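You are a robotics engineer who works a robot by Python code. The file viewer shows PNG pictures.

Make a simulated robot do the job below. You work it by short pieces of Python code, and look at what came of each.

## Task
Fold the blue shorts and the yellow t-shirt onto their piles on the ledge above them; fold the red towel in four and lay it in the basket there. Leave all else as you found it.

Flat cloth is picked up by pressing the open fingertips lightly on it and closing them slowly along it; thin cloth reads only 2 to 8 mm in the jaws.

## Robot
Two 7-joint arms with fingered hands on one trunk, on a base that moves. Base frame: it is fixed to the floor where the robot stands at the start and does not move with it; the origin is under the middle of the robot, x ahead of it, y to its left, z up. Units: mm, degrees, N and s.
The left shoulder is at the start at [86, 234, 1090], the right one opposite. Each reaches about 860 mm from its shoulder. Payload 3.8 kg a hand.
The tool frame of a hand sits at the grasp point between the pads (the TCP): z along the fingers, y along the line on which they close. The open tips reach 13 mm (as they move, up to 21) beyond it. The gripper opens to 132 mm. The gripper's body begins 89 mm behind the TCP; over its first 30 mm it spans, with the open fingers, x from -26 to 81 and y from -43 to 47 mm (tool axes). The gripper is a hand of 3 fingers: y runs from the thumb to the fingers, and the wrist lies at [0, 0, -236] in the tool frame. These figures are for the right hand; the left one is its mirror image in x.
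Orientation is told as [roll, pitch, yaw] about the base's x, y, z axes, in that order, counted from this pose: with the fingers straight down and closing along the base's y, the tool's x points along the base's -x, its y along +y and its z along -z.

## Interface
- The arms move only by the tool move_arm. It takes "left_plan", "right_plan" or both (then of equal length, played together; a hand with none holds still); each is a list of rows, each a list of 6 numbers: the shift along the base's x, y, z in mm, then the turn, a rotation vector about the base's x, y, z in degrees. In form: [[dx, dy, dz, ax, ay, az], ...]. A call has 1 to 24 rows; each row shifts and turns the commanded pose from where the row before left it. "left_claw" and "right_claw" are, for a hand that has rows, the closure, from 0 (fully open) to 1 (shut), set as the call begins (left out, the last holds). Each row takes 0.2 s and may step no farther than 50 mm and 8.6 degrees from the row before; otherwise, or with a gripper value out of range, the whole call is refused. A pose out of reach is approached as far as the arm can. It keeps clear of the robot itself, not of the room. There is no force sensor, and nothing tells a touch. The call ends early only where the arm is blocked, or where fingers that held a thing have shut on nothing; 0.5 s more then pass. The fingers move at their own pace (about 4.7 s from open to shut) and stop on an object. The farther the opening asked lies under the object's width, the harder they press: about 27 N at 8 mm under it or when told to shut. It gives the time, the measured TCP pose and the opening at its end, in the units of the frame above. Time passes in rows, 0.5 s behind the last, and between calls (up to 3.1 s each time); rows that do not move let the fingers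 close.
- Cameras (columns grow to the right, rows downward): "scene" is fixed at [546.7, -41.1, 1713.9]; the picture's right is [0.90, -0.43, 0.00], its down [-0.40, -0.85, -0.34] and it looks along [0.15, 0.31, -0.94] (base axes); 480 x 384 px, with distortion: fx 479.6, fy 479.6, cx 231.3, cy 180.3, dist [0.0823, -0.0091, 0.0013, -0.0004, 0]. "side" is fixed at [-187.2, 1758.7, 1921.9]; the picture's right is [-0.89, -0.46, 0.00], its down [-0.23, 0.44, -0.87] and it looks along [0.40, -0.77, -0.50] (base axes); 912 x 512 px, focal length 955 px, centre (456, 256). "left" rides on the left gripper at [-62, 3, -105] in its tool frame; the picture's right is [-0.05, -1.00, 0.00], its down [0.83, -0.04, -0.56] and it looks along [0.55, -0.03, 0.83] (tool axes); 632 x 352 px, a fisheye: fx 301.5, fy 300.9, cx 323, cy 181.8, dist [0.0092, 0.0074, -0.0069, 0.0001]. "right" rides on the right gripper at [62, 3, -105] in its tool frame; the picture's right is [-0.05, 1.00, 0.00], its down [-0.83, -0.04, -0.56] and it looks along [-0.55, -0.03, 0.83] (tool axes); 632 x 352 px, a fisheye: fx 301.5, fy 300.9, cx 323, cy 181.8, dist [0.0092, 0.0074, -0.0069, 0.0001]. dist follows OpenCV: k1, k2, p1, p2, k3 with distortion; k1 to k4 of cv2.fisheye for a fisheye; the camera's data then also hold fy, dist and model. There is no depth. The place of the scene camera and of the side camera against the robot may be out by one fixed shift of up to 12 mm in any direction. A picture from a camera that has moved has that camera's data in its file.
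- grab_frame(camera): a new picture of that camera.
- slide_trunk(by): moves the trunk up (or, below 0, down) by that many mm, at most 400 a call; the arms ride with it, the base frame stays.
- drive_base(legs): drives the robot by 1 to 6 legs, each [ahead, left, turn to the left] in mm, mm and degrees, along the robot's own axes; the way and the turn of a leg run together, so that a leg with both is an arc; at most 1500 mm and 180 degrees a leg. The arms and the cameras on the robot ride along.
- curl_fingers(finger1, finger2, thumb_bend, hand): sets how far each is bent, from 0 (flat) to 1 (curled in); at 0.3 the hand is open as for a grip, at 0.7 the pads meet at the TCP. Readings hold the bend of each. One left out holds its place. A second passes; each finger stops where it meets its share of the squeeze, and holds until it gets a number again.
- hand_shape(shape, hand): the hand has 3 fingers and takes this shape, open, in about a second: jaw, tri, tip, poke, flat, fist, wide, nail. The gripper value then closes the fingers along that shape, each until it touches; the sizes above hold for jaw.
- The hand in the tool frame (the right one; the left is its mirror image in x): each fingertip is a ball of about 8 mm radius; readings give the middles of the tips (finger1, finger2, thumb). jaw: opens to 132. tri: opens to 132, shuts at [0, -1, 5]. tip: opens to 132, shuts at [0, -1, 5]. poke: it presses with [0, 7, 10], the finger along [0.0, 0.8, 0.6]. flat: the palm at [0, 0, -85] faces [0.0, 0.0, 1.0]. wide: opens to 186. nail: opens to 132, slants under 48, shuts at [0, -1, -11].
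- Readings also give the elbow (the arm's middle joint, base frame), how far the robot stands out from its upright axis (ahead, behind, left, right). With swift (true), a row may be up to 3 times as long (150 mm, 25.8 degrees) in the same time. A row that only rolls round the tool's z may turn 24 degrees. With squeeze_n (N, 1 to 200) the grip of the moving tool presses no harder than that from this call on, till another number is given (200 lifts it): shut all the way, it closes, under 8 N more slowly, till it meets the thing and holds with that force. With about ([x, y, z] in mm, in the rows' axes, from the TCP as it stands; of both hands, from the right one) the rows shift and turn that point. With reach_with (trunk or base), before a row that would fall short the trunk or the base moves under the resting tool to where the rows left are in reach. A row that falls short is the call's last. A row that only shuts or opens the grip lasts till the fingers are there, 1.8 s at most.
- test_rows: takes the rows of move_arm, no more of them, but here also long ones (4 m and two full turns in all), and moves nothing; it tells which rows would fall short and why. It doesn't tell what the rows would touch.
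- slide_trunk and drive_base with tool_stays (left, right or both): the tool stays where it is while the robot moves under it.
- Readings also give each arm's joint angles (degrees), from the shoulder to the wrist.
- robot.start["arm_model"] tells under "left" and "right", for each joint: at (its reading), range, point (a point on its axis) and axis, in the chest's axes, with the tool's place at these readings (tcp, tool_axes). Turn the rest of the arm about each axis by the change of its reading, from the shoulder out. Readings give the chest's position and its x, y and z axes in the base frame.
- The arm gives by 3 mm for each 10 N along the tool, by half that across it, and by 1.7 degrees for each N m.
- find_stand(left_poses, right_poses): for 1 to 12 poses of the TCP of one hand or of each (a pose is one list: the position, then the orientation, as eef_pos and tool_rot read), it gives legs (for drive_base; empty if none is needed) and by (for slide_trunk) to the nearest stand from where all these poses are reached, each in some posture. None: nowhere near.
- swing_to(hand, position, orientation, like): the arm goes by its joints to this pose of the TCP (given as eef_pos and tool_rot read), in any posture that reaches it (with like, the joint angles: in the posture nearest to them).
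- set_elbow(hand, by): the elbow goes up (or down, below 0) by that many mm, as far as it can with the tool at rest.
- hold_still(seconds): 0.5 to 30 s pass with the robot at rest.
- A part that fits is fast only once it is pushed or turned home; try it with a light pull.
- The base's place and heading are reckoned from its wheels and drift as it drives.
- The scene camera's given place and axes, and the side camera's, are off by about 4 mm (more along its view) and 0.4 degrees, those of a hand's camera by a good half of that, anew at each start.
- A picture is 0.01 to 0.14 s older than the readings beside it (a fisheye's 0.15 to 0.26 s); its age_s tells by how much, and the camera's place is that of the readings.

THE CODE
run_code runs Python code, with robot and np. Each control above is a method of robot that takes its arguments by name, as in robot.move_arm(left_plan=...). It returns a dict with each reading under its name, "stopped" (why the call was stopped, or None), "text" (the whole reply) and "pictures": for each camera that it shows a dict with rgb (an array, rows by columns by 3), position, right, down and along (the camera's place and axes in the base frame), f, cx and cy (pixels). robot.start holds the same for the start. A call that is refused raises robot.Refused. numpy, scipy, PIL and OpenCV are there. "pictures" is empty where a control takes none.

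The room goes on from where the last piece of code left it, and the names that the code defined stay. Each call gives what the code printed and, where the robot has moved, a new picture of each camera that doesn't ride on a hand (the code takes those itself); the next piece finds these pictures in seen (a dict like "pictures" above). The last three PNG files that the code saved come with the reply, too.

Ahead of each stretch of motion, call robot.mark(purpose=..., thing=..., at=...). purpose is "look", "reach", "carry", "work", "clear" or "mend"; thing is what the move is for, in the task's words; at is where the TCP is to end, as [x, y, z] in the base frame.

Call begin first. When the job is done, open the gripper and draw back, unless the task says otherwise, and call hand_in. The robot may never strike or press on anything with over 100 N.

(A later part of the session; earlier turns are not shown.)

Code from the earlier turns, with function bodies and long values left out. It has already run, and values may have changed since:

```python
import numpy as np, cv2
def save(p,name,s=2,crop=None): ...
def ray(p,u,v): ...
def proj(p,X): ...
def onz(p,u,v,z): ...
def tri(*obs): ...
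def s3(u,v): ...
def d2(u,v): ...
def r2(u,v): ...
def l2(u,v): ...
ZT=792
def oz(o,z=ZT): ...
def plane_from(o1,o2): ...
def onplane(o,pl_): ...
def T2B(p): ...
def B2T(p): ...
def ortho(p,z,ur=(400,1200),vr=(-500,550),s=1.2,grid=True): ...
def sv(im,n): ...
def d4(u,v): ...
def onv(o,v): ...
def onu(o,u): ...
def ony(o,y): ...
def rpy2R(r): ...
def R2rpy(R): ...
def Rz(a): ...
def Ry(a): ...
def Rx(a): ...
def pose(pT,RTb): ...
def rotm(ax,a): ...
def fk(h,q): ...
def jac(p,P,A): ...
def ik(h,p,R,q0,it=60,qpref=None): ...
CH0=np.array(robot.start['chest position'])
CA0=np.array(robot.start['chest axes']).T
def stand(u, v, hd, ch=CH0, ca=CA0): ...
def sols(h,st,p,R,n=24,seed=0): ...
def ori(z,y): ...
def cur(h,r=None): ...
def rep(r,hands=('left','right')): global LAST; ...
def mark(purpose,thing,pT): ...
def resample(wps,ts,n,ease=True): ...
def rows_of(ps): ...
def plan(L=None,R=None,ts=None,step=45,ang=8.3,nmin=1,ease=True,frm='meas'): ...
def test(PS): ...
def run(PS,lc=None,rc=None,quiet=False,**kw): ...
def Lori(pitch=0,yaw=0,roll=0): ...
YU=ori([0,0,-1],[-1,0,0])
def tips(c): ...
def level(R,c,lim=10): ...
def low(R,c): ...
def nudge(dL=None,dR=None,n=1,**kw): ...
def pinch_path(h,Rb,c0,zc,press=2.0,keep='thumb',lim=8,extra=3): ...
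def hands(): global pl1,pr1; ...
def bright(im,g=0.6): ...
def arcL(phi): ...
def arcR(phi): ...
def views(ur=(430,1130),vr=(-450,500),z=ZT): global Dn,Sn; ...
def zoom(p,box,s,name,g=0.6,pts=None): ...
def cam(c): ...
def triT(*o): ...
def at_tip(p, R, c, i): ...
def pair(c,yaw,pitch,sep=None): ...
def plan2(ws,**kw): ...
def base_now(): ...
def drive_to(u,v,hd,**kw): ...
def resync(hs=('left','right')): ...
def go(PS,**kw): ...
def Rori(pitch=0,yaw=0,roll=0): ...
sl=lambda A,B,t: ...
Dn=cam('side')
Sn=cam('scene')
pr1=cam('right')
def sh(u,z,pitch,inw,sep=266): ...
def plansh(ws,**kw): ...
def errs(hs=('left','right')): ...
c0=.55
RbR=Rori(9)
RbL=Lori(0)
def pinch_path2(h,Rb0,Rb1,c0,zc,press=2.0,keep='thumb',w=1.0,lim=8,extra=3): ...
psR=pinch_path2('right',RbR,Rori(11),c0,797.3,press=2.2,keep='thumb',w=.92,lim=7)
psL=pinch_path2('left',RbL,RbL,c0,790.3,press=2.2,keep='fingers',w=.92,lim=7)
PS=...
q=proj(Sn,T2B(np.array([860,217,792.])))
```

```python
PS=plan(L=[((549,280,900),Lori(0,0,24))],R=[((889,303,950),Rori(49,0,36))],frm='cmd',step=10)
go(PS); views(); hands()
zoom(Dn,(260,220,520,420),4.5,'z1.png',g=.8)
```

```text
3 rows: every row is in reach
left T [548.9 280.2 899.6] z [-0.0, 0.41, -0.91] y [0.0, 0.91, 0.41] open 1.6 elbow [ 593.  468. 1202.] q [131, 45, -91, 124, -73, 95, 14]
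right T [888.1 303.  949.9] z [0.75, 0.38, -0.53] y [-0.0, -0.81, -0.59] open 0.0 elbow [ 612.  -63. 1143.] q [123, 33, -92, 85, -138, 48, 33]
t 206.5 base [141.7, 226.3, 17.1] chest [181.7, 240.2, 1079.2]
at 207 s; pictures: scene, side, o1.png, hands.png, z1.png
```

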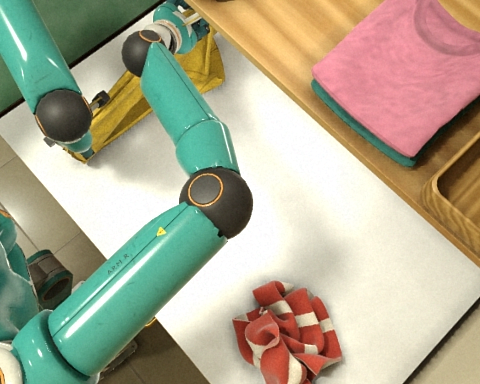

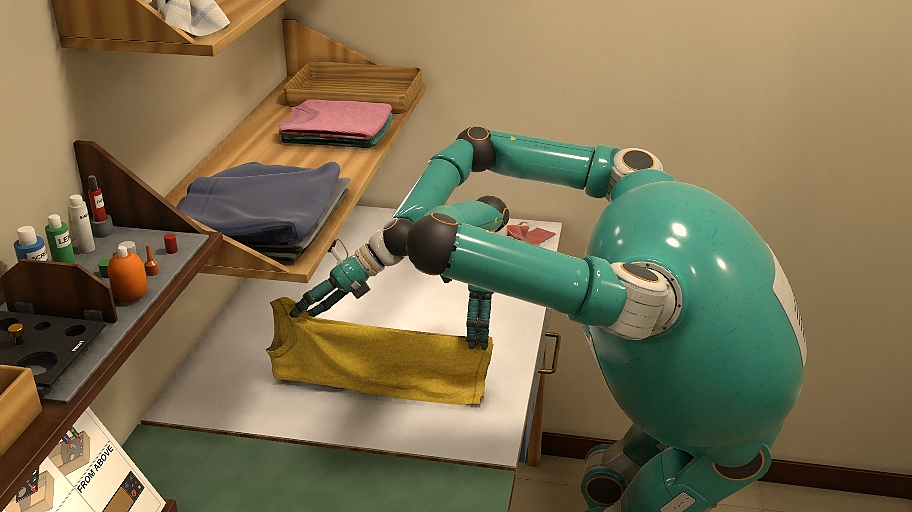

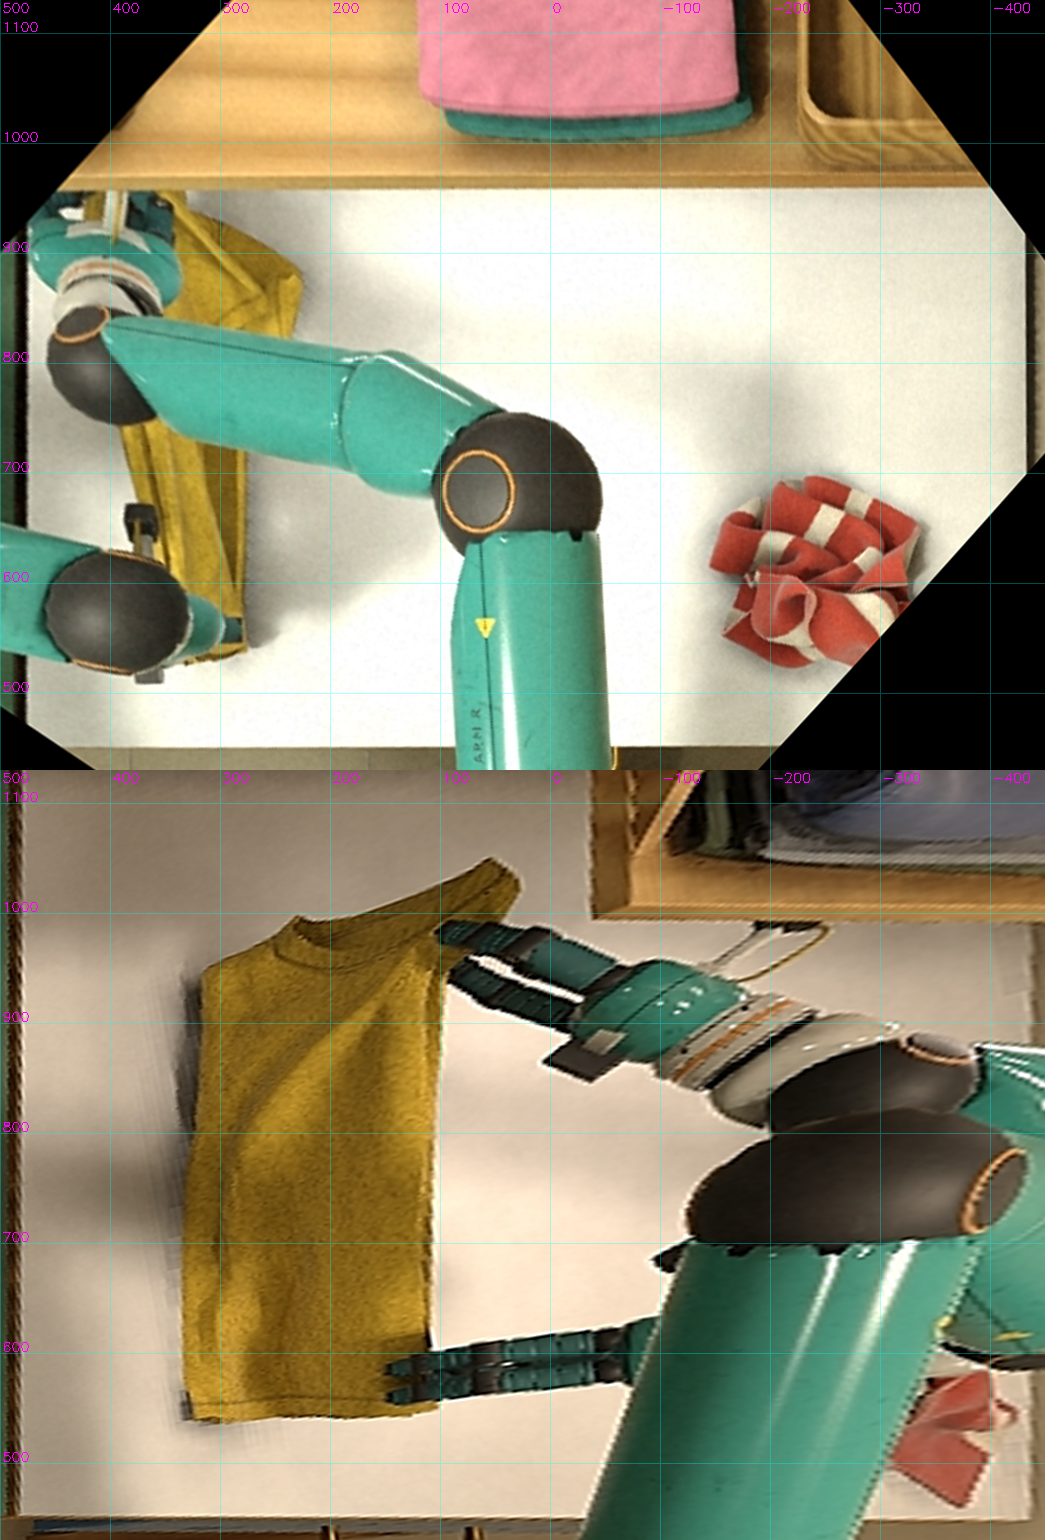

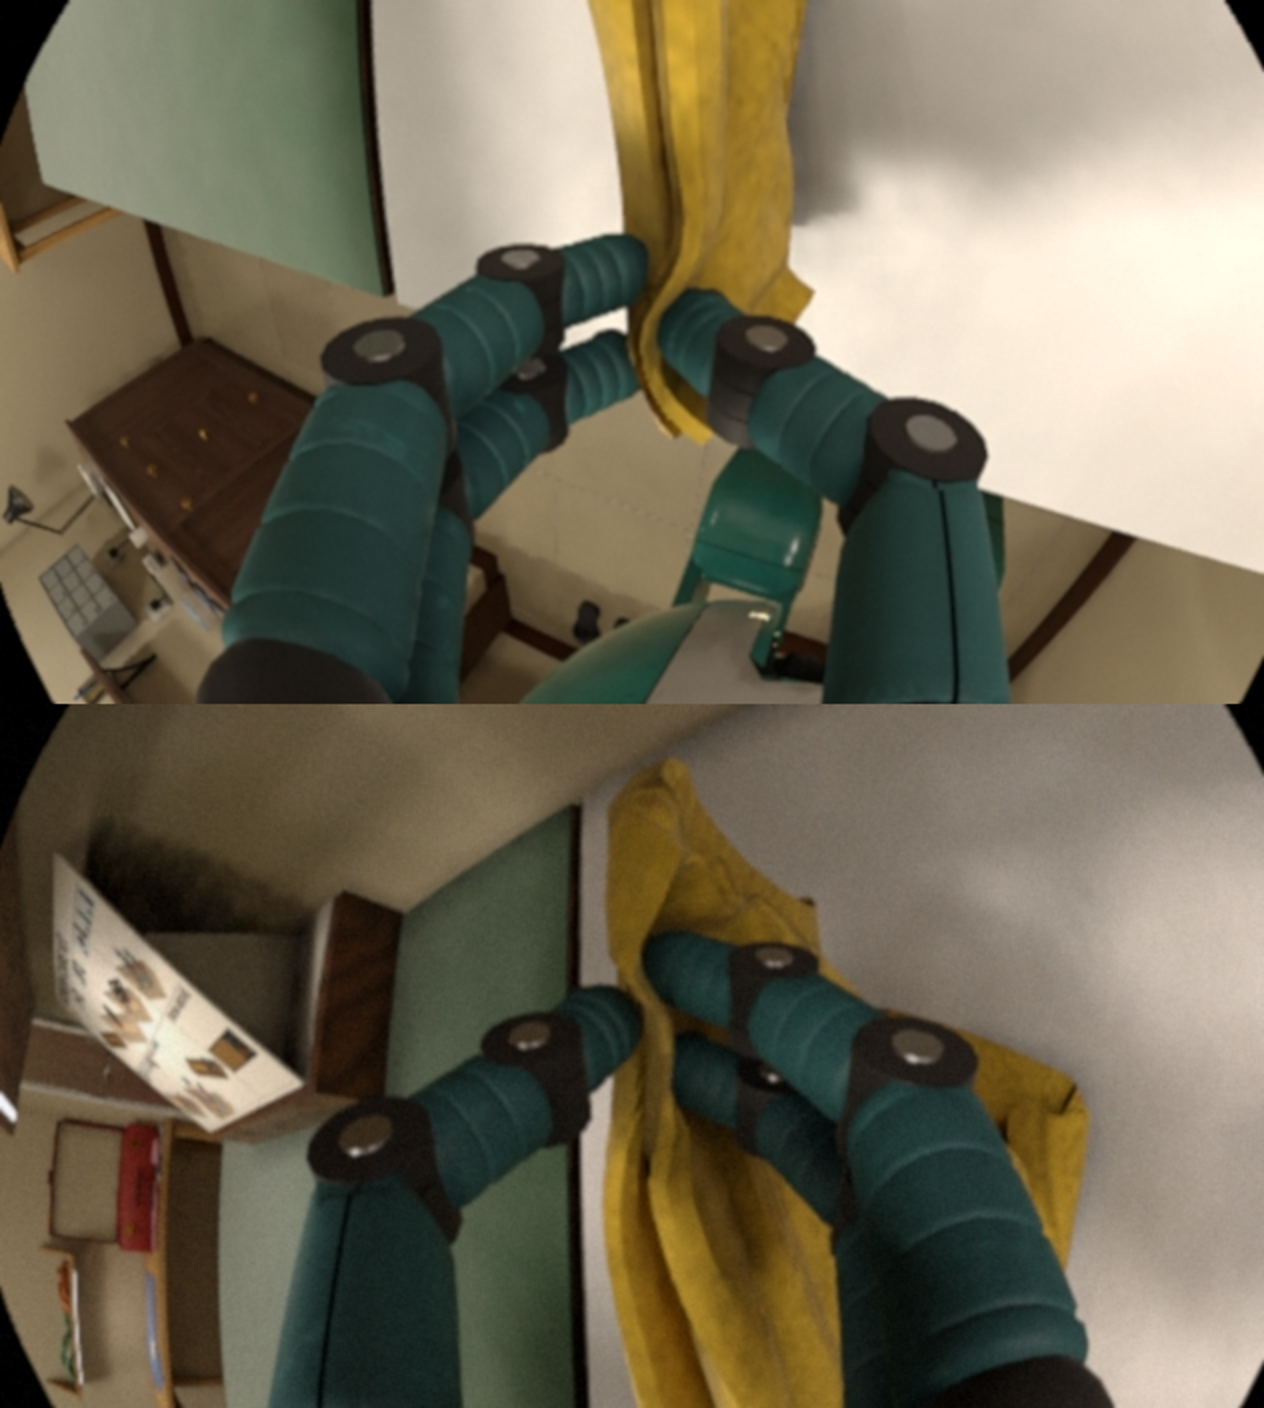

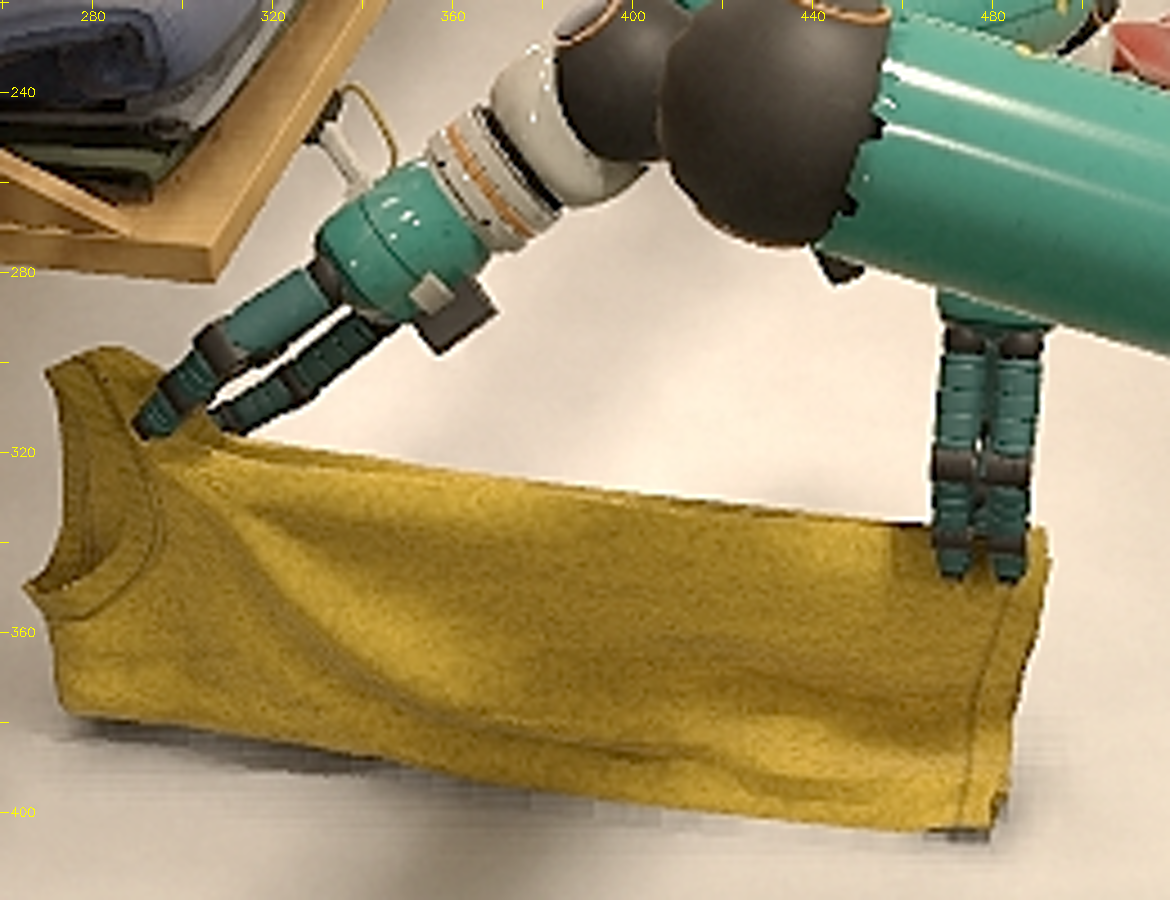

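```python
zoom(Sn,(130,10,250,130),8,'z1.png',g=.8)
zoom(pr1,(380,100,600,352),4,'z2.png',g=.7)
q=proj(Sn,T2B(np.array([848,258,792.]))); print(q)
print(triT((Sn,*q),(pr1,502,208)))
```

```text
[202.82  80.11]
(array([868., 259., 776.]), [16.2, 16.2])
at 207 s; pictures: z1.png, z2.png
```

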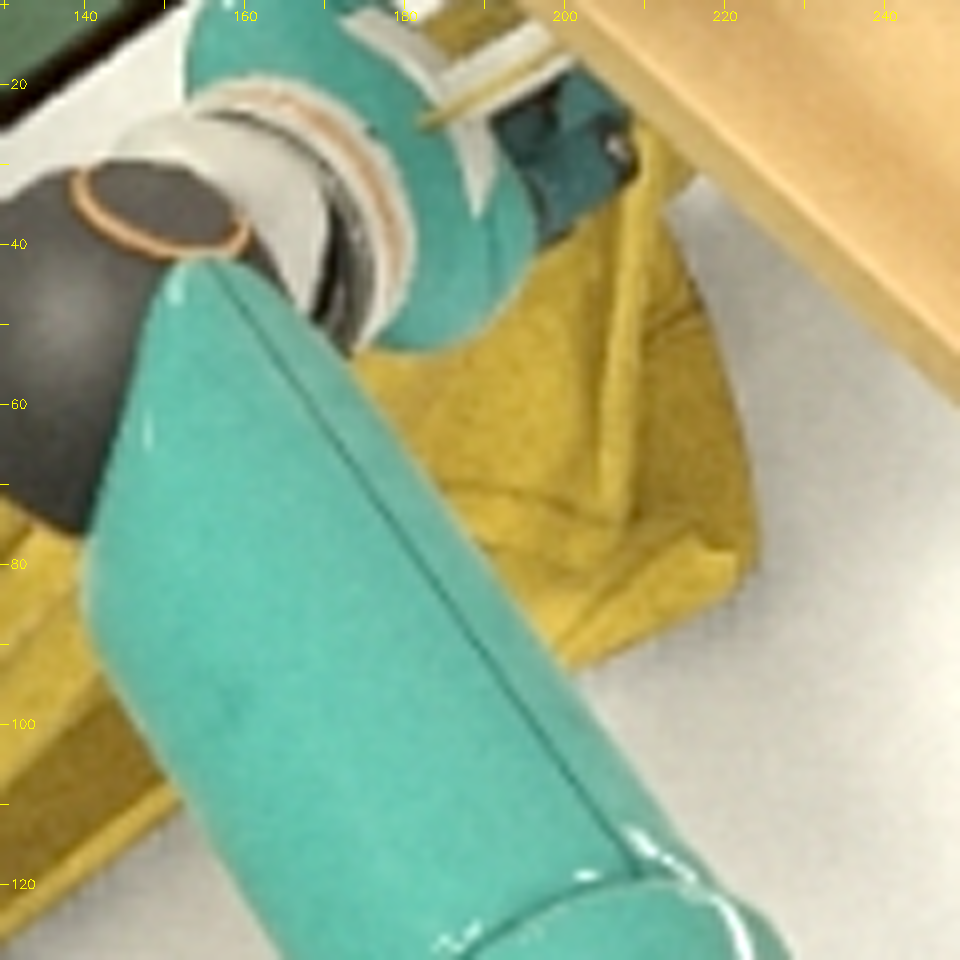

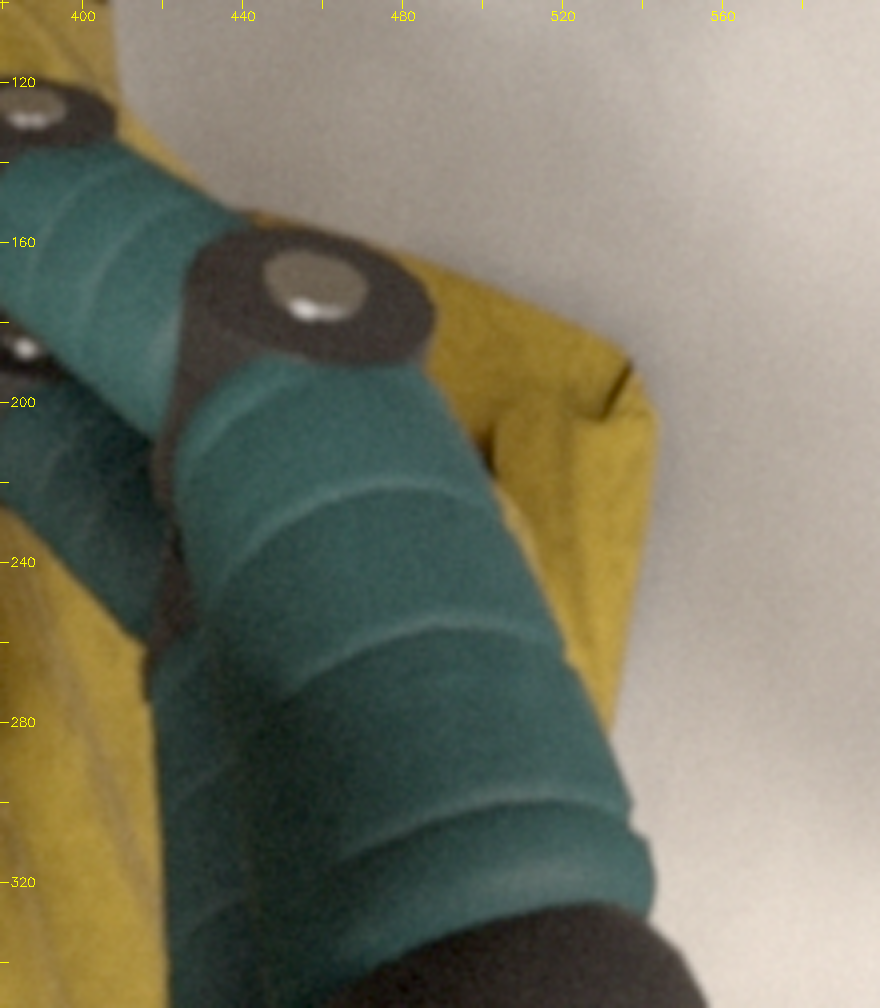

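```python
mark('work','yellow t-shirt',(892,183,819))
PS=plan(L=[((548,275,880),Lori(0,0,25)),((548,268,862),Lori(0,0,28)),((547,252,843),Lori(0,0,32)),((547,222,826),Lori(0,0,36)),((547,189,809.5),Lori(0,0,40))],
        R=[((891,298,926),Rori(43,0,35)),((892,281,895),Rori(39,0,35)),((893,256,865),Rori(36,0,36)),((893,221,838),Rori(33,0,38)),((893,184,819.5),Rori(30,0,40))],frm='cmd',step=18)
go(PS); errs(); views(); hands()
sv(np.hstack([ortho(Sn,ZT+4,(480,1000),(-50,400),1.6),ortho(Dn,ZT+4,(480,1000),(-50,400),1.6)]),'o1.png')
```

```text
13 rows: every row is in reach
left T [546.8 189.7 809.7] z [-0.0, 0.64, -0.77] y [0.0, 0.77, 0.64] open 1.6 elbow [ 592.  294. 1138.] q [129, 12, -104, 95, -71, 98, 14]
right T [893.2 184.3 820.4] z [0.5, 0.56, -0.66] y [0.01, -0.77, -0.64] open 0.0 elbow [ 601. -154. 1106.] q [114, 47, -103, 81, -104, 16, -3]
t 210.3 base [141.7, 226.3, 17.1] chest [181.5, 240.5, 1079.5]
left err [-0.2  0.7  0.2] underside 792.1 [[-12.0, 5.4, 5.9], [12.1, 4.6, 4.8], [0.4, -11.6, 2.8]] 1.6
right err [0.2 0.3 0.9] underside 800.1 [[11.5, 6.5, 6.7], [-12.3, 6.3, 5.3], [-0.3, -11.0, 5.1]] 0.0
at 210 s; pictures: scene, side, hands.png, o1.png
```

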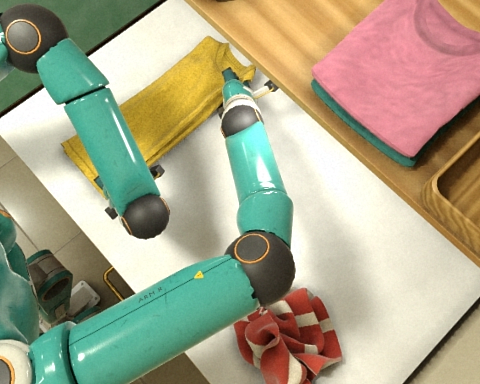

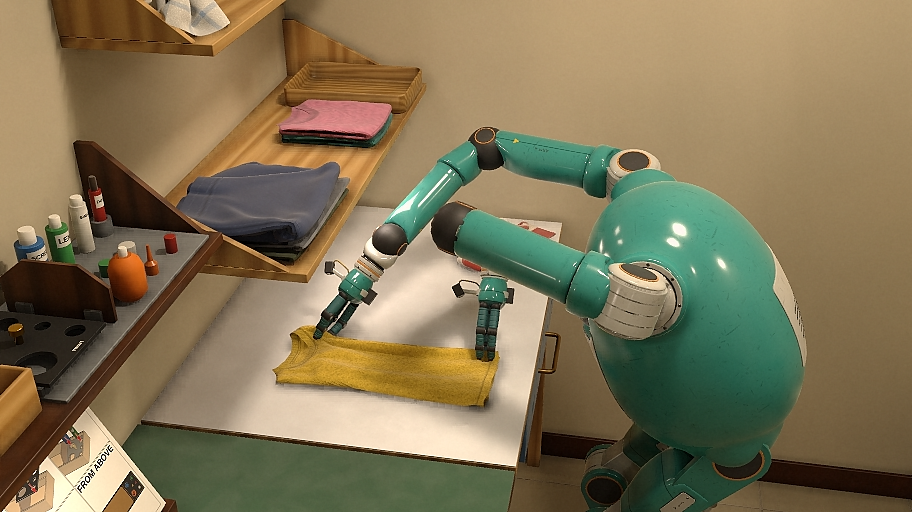

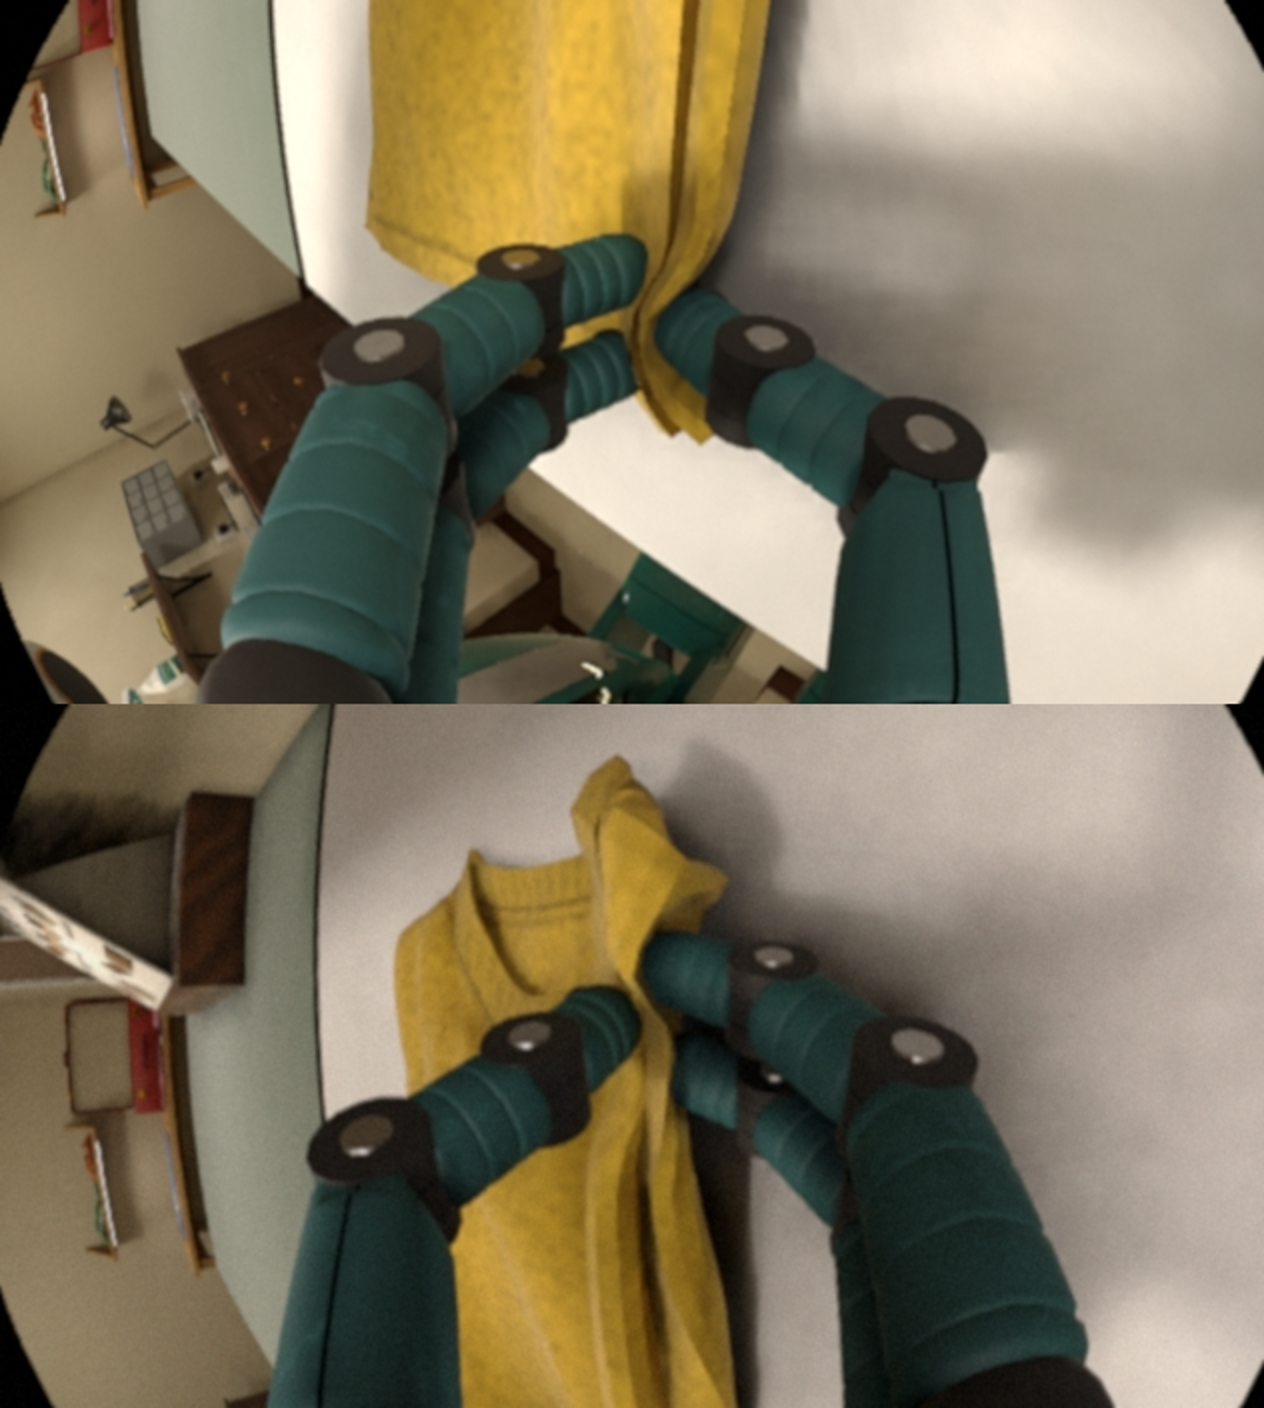

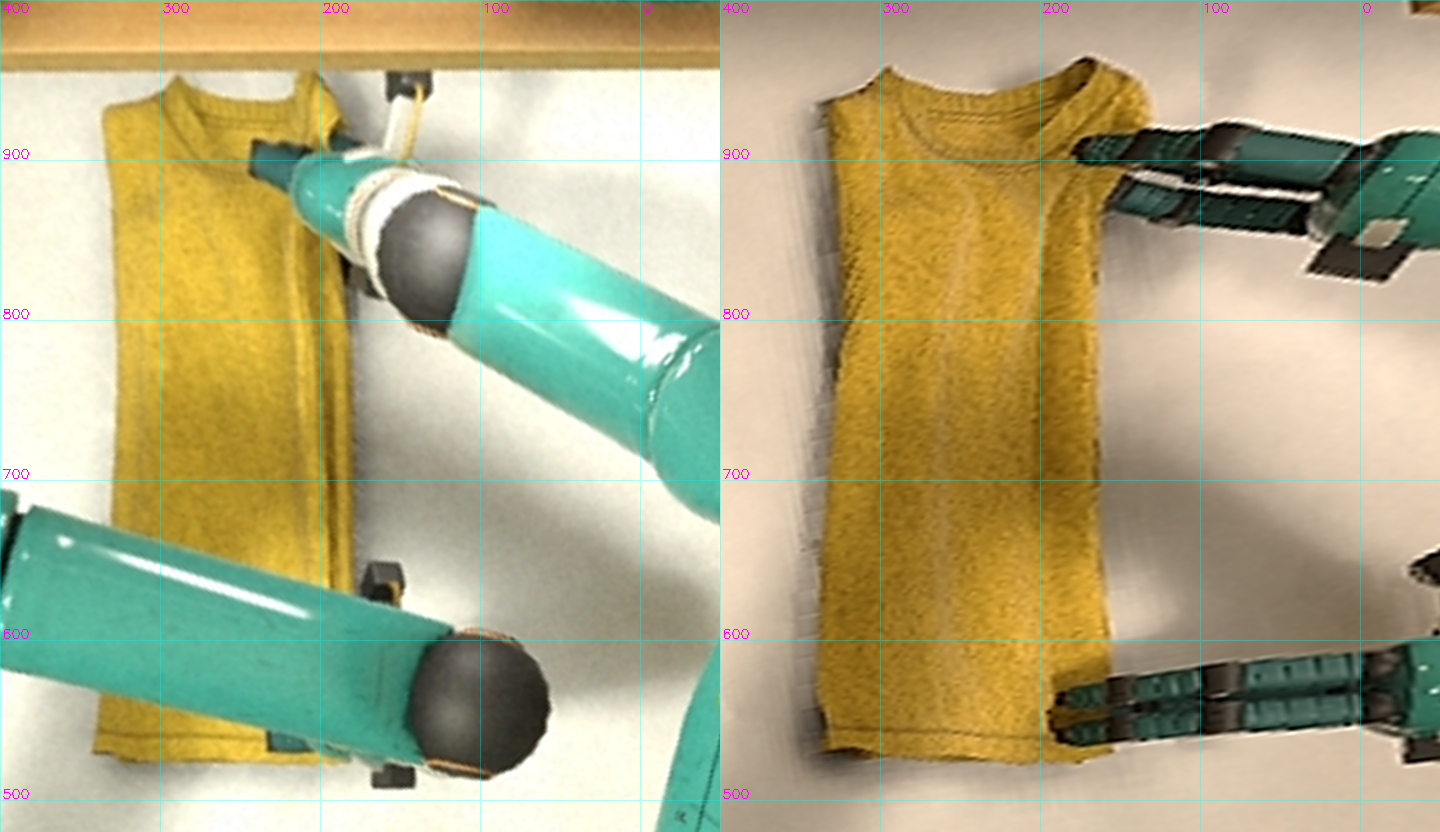

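```python
print(YU)
mark('clear','yellow t-shirt',(850,120,870))
PS=plan(L=[((547,185,809.5),Lori(0,0,40))],R=[((893,178,819.5),Rori(30,0,40))],frm='cmd')
run(PS,quiet=True)
PS=plan(L=[((547,182,822),Lori(0,0,40)),((547,158,837),Lori(0,0,34)),((555,150,880),Lori(2,8,20))],
        R=[((893,175,832),Rori(30,0,40)),((887,150,846),Rori(30,0,36)),((850,115,880),Rori(27,-8,25))],ts=[0,.5,.72,1],frm='cmd',nmin=14,ease=False)
r=go(PS,lc=.68,rc=.68)
views(); hands()
sv(np.hstack([ortho(Sn,ZT+8,(480,1000),(-50,400),1.6),ortho(Dn,ZT+8,(480,1000),(-50,400),1.6)]),'o1.png')
```

```text
[[-0. -1.  0.]
 [-1.  0.  0.]
 [-0.  0. -1.]]
14 rows: every row is in reach
left T [555.  150.2 879.8] z [-0.01, 0.34, -0.94] y [-0.13, 0.93, 0.34] open 43.2 elbow [ 597.  352. 1192.] q [134, 24, -92, 103, -70, 90, 20]
right T [849.5 114.4 880.1] z [0.5, 0.31, -0.81] y [-0.12, -0.9, -0.42] open 43.7 elbow [ 576. -189. 1183.] q [126, 57, -106, 98, -104, 38, 4]
t 215.1 base [141.6, 226.3, 17.1] chest [181.6, 240.1, 1079.4]
at 215 s; pictures: scene, side, hands.png, o1.png
```

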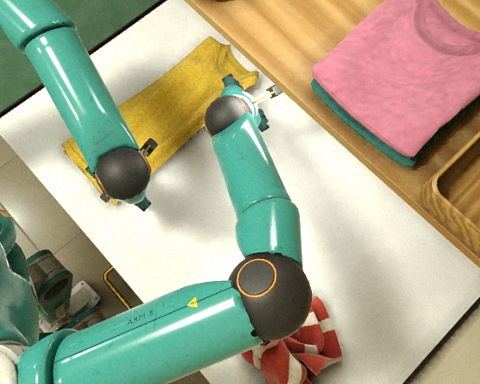

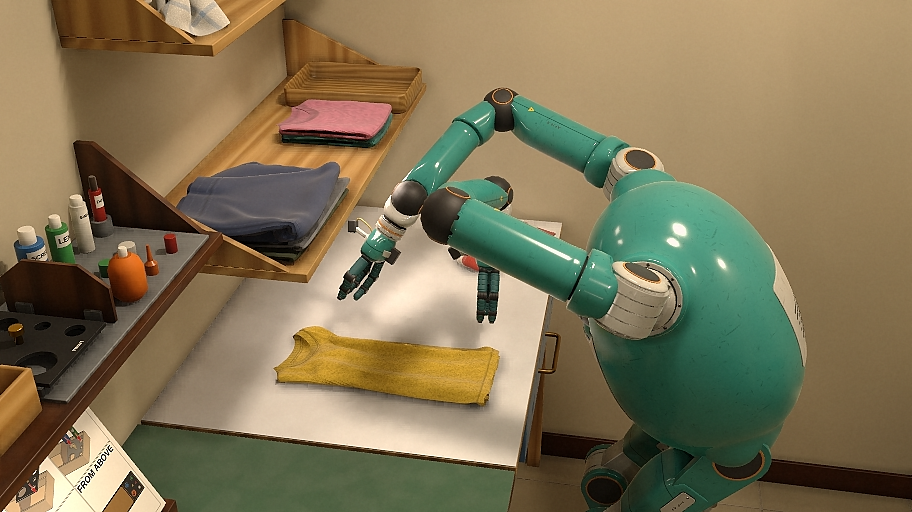

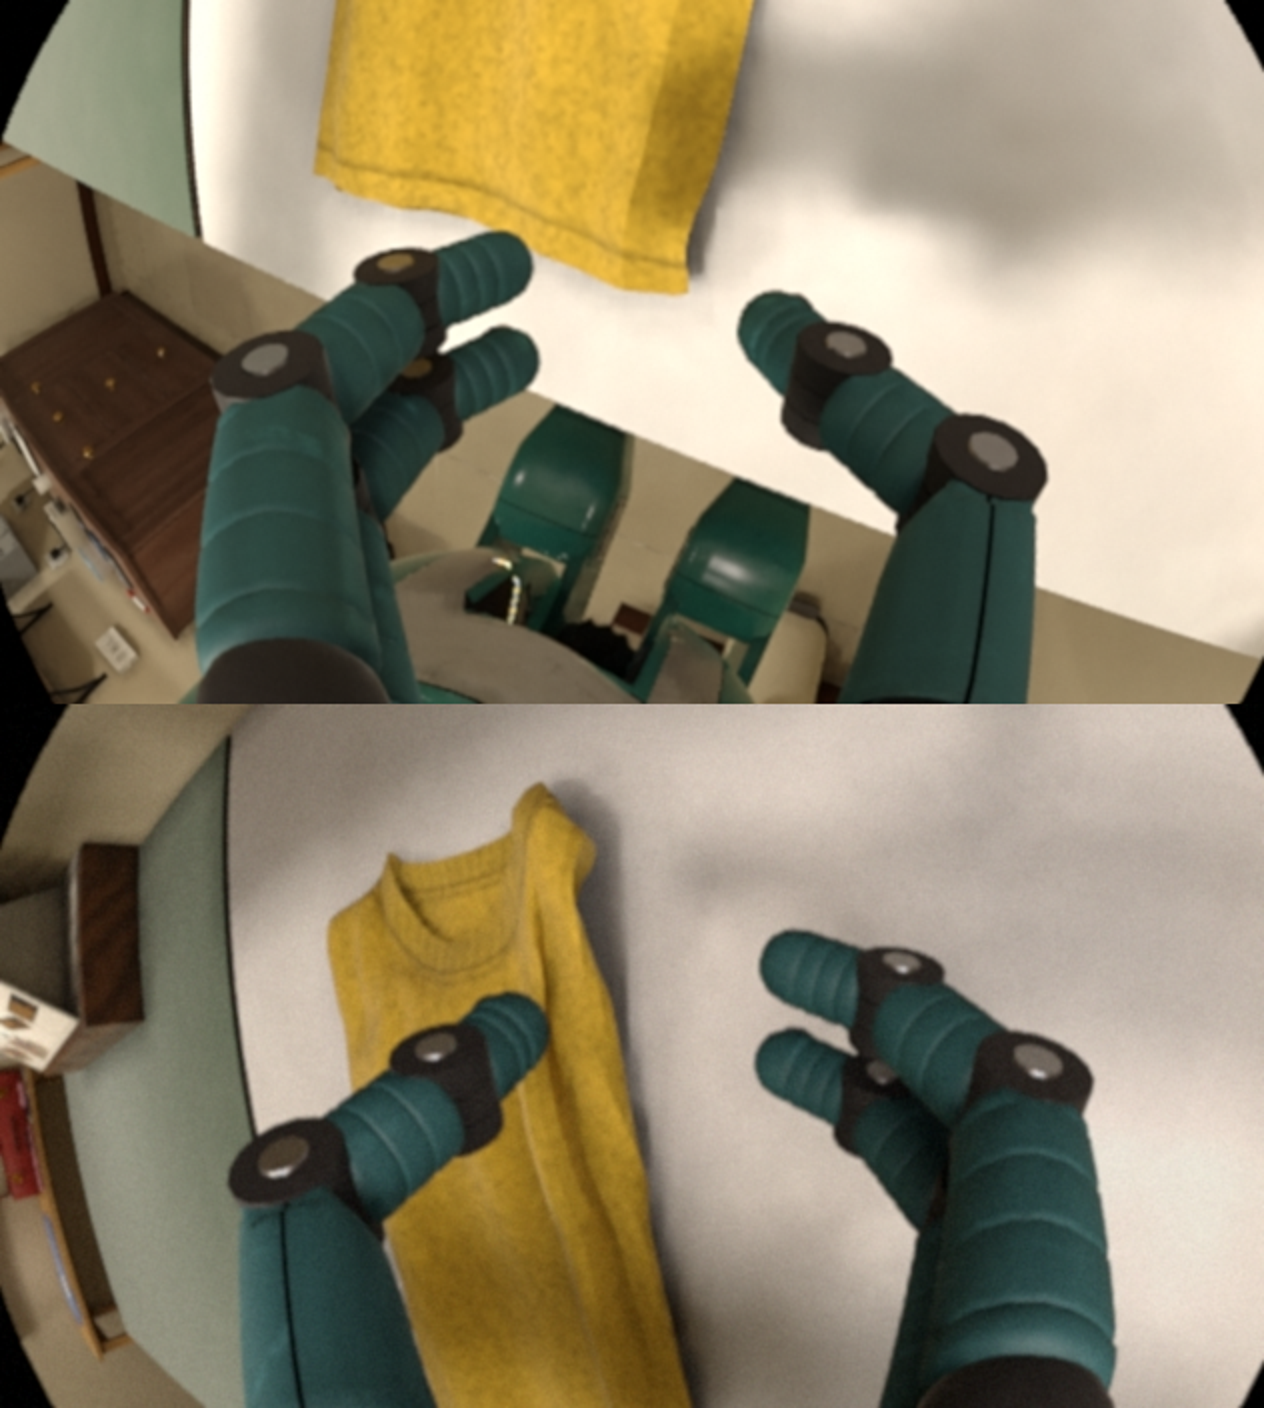

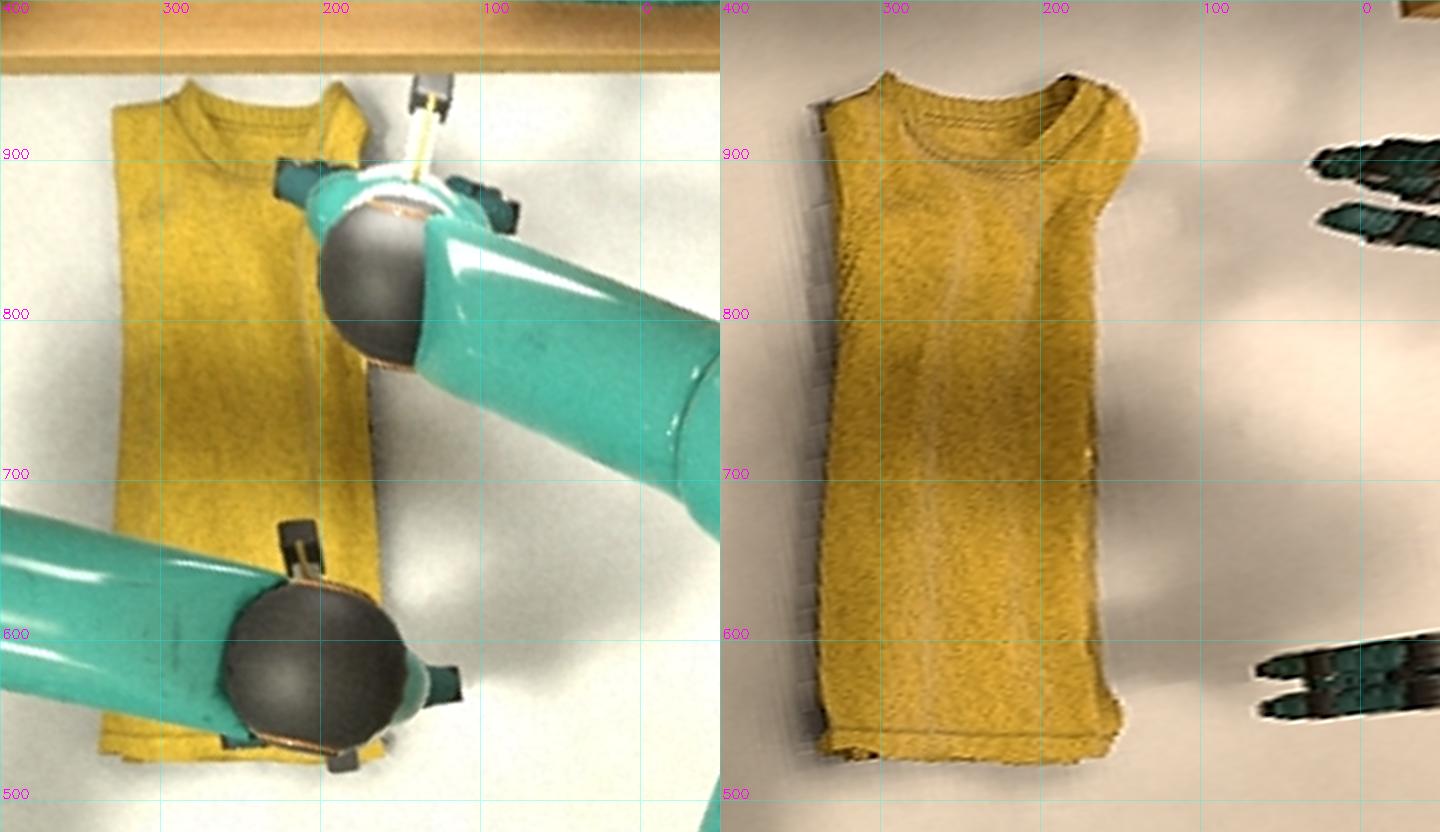

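```python
zoom(Dn,(265,310,385,400),9,'z1.png',g=.8)
zoom(pr1,(150,20,350,220),5,'z2.png',g=.7)
zoom(Sn,(195,25,285,115),10,'z3.png',g=.9)
```

```text
at 215 s; pictures: z1.png, z2.png, z3.png
```

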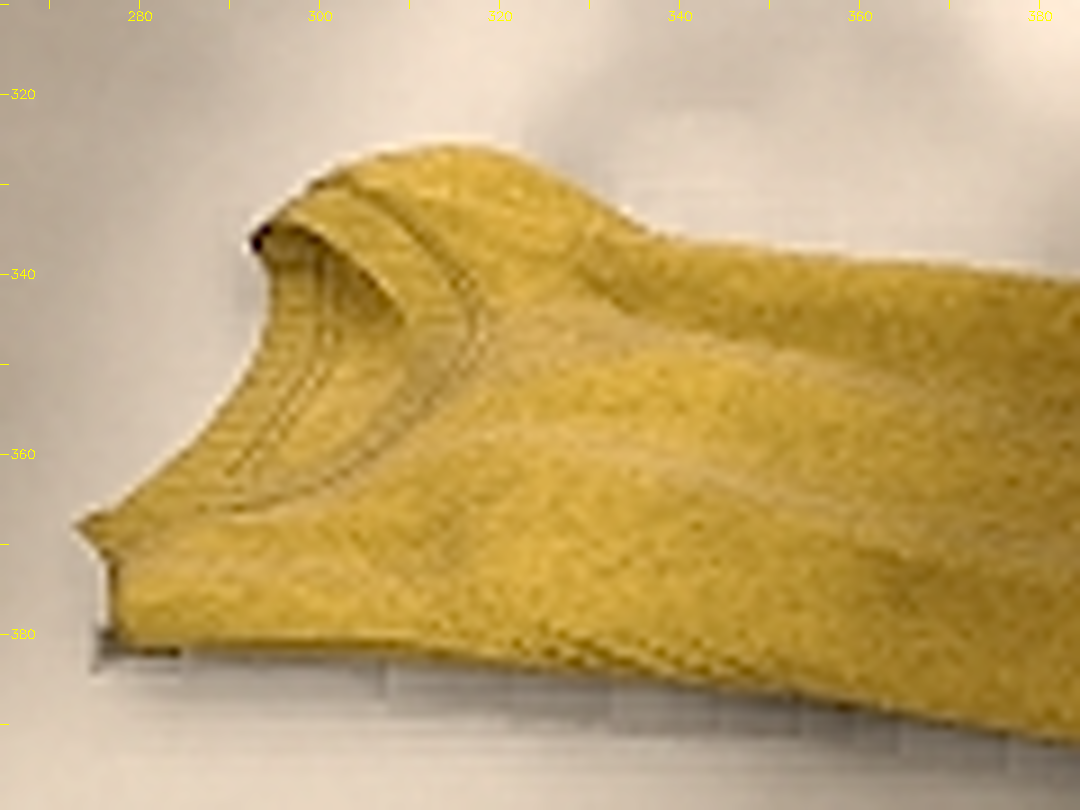

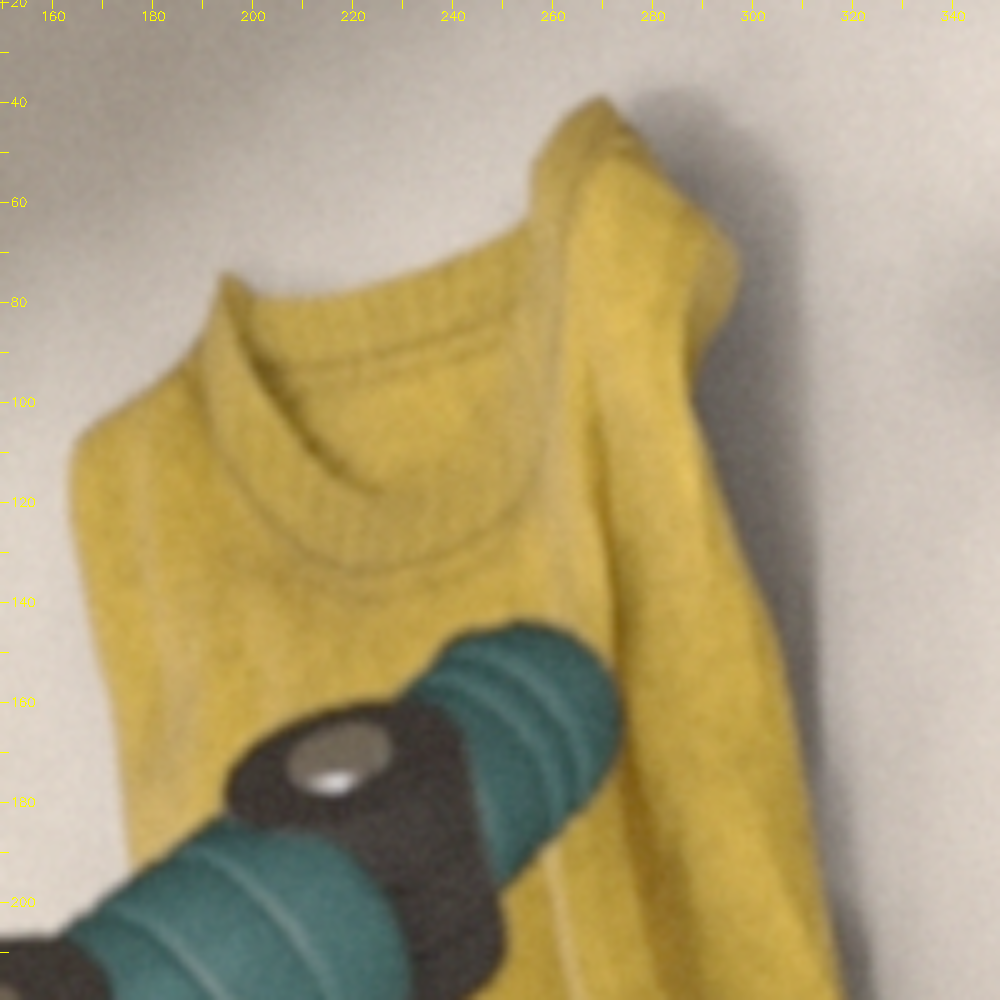

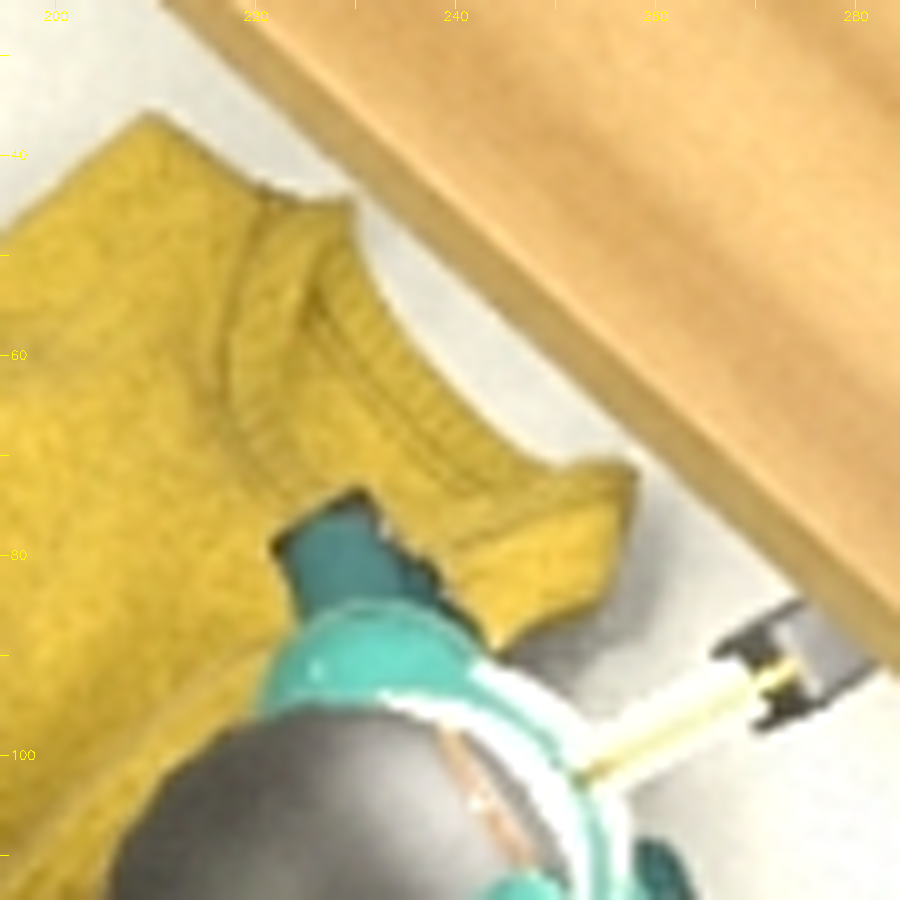

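```python
print(CH0,CA0)
SEP=104; OUT=9
def pair(c,yaw,pitch,sep=None,out=None):
    sep=sep or SEP; out=OUT if out is None else out; c=np.array(c,float); d=Rz(yaw)@np.array([0,sep/2,0]); R=Rz(yaw)@Ry(-pitch)
    return (c+d,R@Rx(-out)@YU),(c-d,R@Rx(out)@YU)
path=[((700,-60,1400),0,85),((1050,-92,1392),0,87),((965,-92,1305),0,80),((846,-92,1202),0,56),((745,-92,1235),0,40)]
for stn in [(232,0,0),(232,60,-10),(225,80,-18),(232,30,-8)]:
    st=stand(*stn); print('stand',stn)
    for w in path:
        (pl,Rl),(pr,Rr)=pair(*w); s=''
        for h,p,R in (('left',pl,Rl),('right',pr,Rr)):
            wr=p-236*R[:,2]; shd=st[0]+st[1]@fk(h,np.zeros(7))[2][1]
            S=sols(h,st,p,R,n=14)
            ev=[int(x[1][1]) for x in S]; ez=[int(x[1][2]) for x in S]
            s+=f' {h} d={np.linalg.norm(wr-shd):.0f} n={len(S)} ev={min(ev) if ev else None}..{max(ev) if ev else None} ez={min(ez) if ez else None}..{max(ez) if ez else None}'
        print('  ',w,s)
```

```text
[  39.8   -0.  1079.1] [[ 0.9   0.    0.44]
 [ 0.    1.    0.  ]
 [-0.44  0.    0.9 ]]
stand (232, 0, 0)
   ((700, -60, 1400), 0, 85)  left d=447 n=8 ev=259..320 ez=1272..1357 right d=404 n=12 ev=-429..10 ez=1171..1317
   ((1050, -92, 1392), 0, 87)  left d=671 n=0 ev=None..None ez=None..None right d=627 n=14 ev=-303..-144 ez=1175..1328
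   ((965, -92, 1305), 0, 80)  left d=579 n=12 ev=75..246 ez=1090..1343 right d=528 n=14 ev=-394..-85 ez=1066..1330
   ((846, -92, 1202), 0, 56)  left d=511 n=13 ev=19..282 ez=1047..1352 right d=452 n=13 ev=-435..-28 ez=1079..1264
   ((745, -92, 1235), 0, 40)  left d=521 n=10 ev=236..278 ez=1234..1357 right d=464 n=11 ev=-429..-394 ez=1204..1311
stand (232, 60, -10)
   ((700, -60, 1400), 0, 85)  left d=457 n=7 ev=277..312 ez=1313..1360 right d=416 n=13 ev=-410..19 ez=1177..1310
   ((1050, -92, 1392), 0, 87)  left d=658 n=12 ev=123..157 ez=1231..1280 right d=661 n=8 ev=-182..-182 ez=1256..1257
   ((965, -92, 1305), 0, 80)  left d=570 n=12 ev=97..266 ez=1085..1344 right d=561 n=13 ev=-351..-145 ez=1082..1342
   ((846, -92, 1202), 0, 56)  left d=508 n=13 ev=31..291 ez=1046..1350 right d=483 n=14 ev=-398..-30 ez=1058..1324
   ((745, -92, 1235), 0, 40)  left d=523 n=10 ev=246..287 ez=1253..1356 right d=489 n=14 ev=-397..24 ez=1180..1320
stand (225, 80, -18)
   ((700, -60, 1400), 0, 85)  left d=453 n=8 ev=-10..302 ez=1130..1357 right d=438 n=13 ev=-394..-13 ez=1145..1321
   ((1050, -92, 1392), 0, 87)  left d=643 n=12 ev=113..196 ez=1192..1313 right d=698 n=0 ev=None..None ez=None..None
   ((965, -92, 1305), 0, 80)  left d=555 n=14 ev=-1..273 ez=1076..1342 right d=598 n=13 ev=-310..-152 ez=1106..1343
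   ((846, -92, 1202), 0, 56)  left d=495 n=11 ev=12..293 ez=1047..1345 right d=519 n=12 ev=-371..-122 ez=1051..1341
   ((745, -92, 1235), 0, 40)  left d=513 n=9 ev=249..287 ez=1264..1341 right d=520 n=12 ev=-372..8 ez=1168..1336
stand (232, 30, -8)
   ((700, -60, 1400), 0, 85)  left d=445 n=10 ev=-15..314 ez=1132..1356 right d=415 n=12 ev=-421..-3 ez=1165..1318
   ((1050, -92, 1392), 0, 87)  left d=653 n=12 ev=108..163 ez=1214..1297 right d=655 n=13 ev=-238..-184 ez=1220..1292
   ((965, -92, 1305), 0, 80)  left d=563 n=14 ev=-5..263 ez=1080..1345 right d=555 n=13 ev=-368..-146 ez=1080..1342
   ((846, -92, 1202), 0, 56)  left d=498 n=12 ev=15..289 ez=1046..1350 right d=478 n=14 ev=-415..-50 ez=1058..1326
   ((745, -92, 1235), 0, 40)  left d=512 n=9 ev=245..285 ez=1251..1355 right d=485 n=12 ev=-412..-373 ez=1189..1323
at 215 s; pictures: none, as the robot has not moved
```

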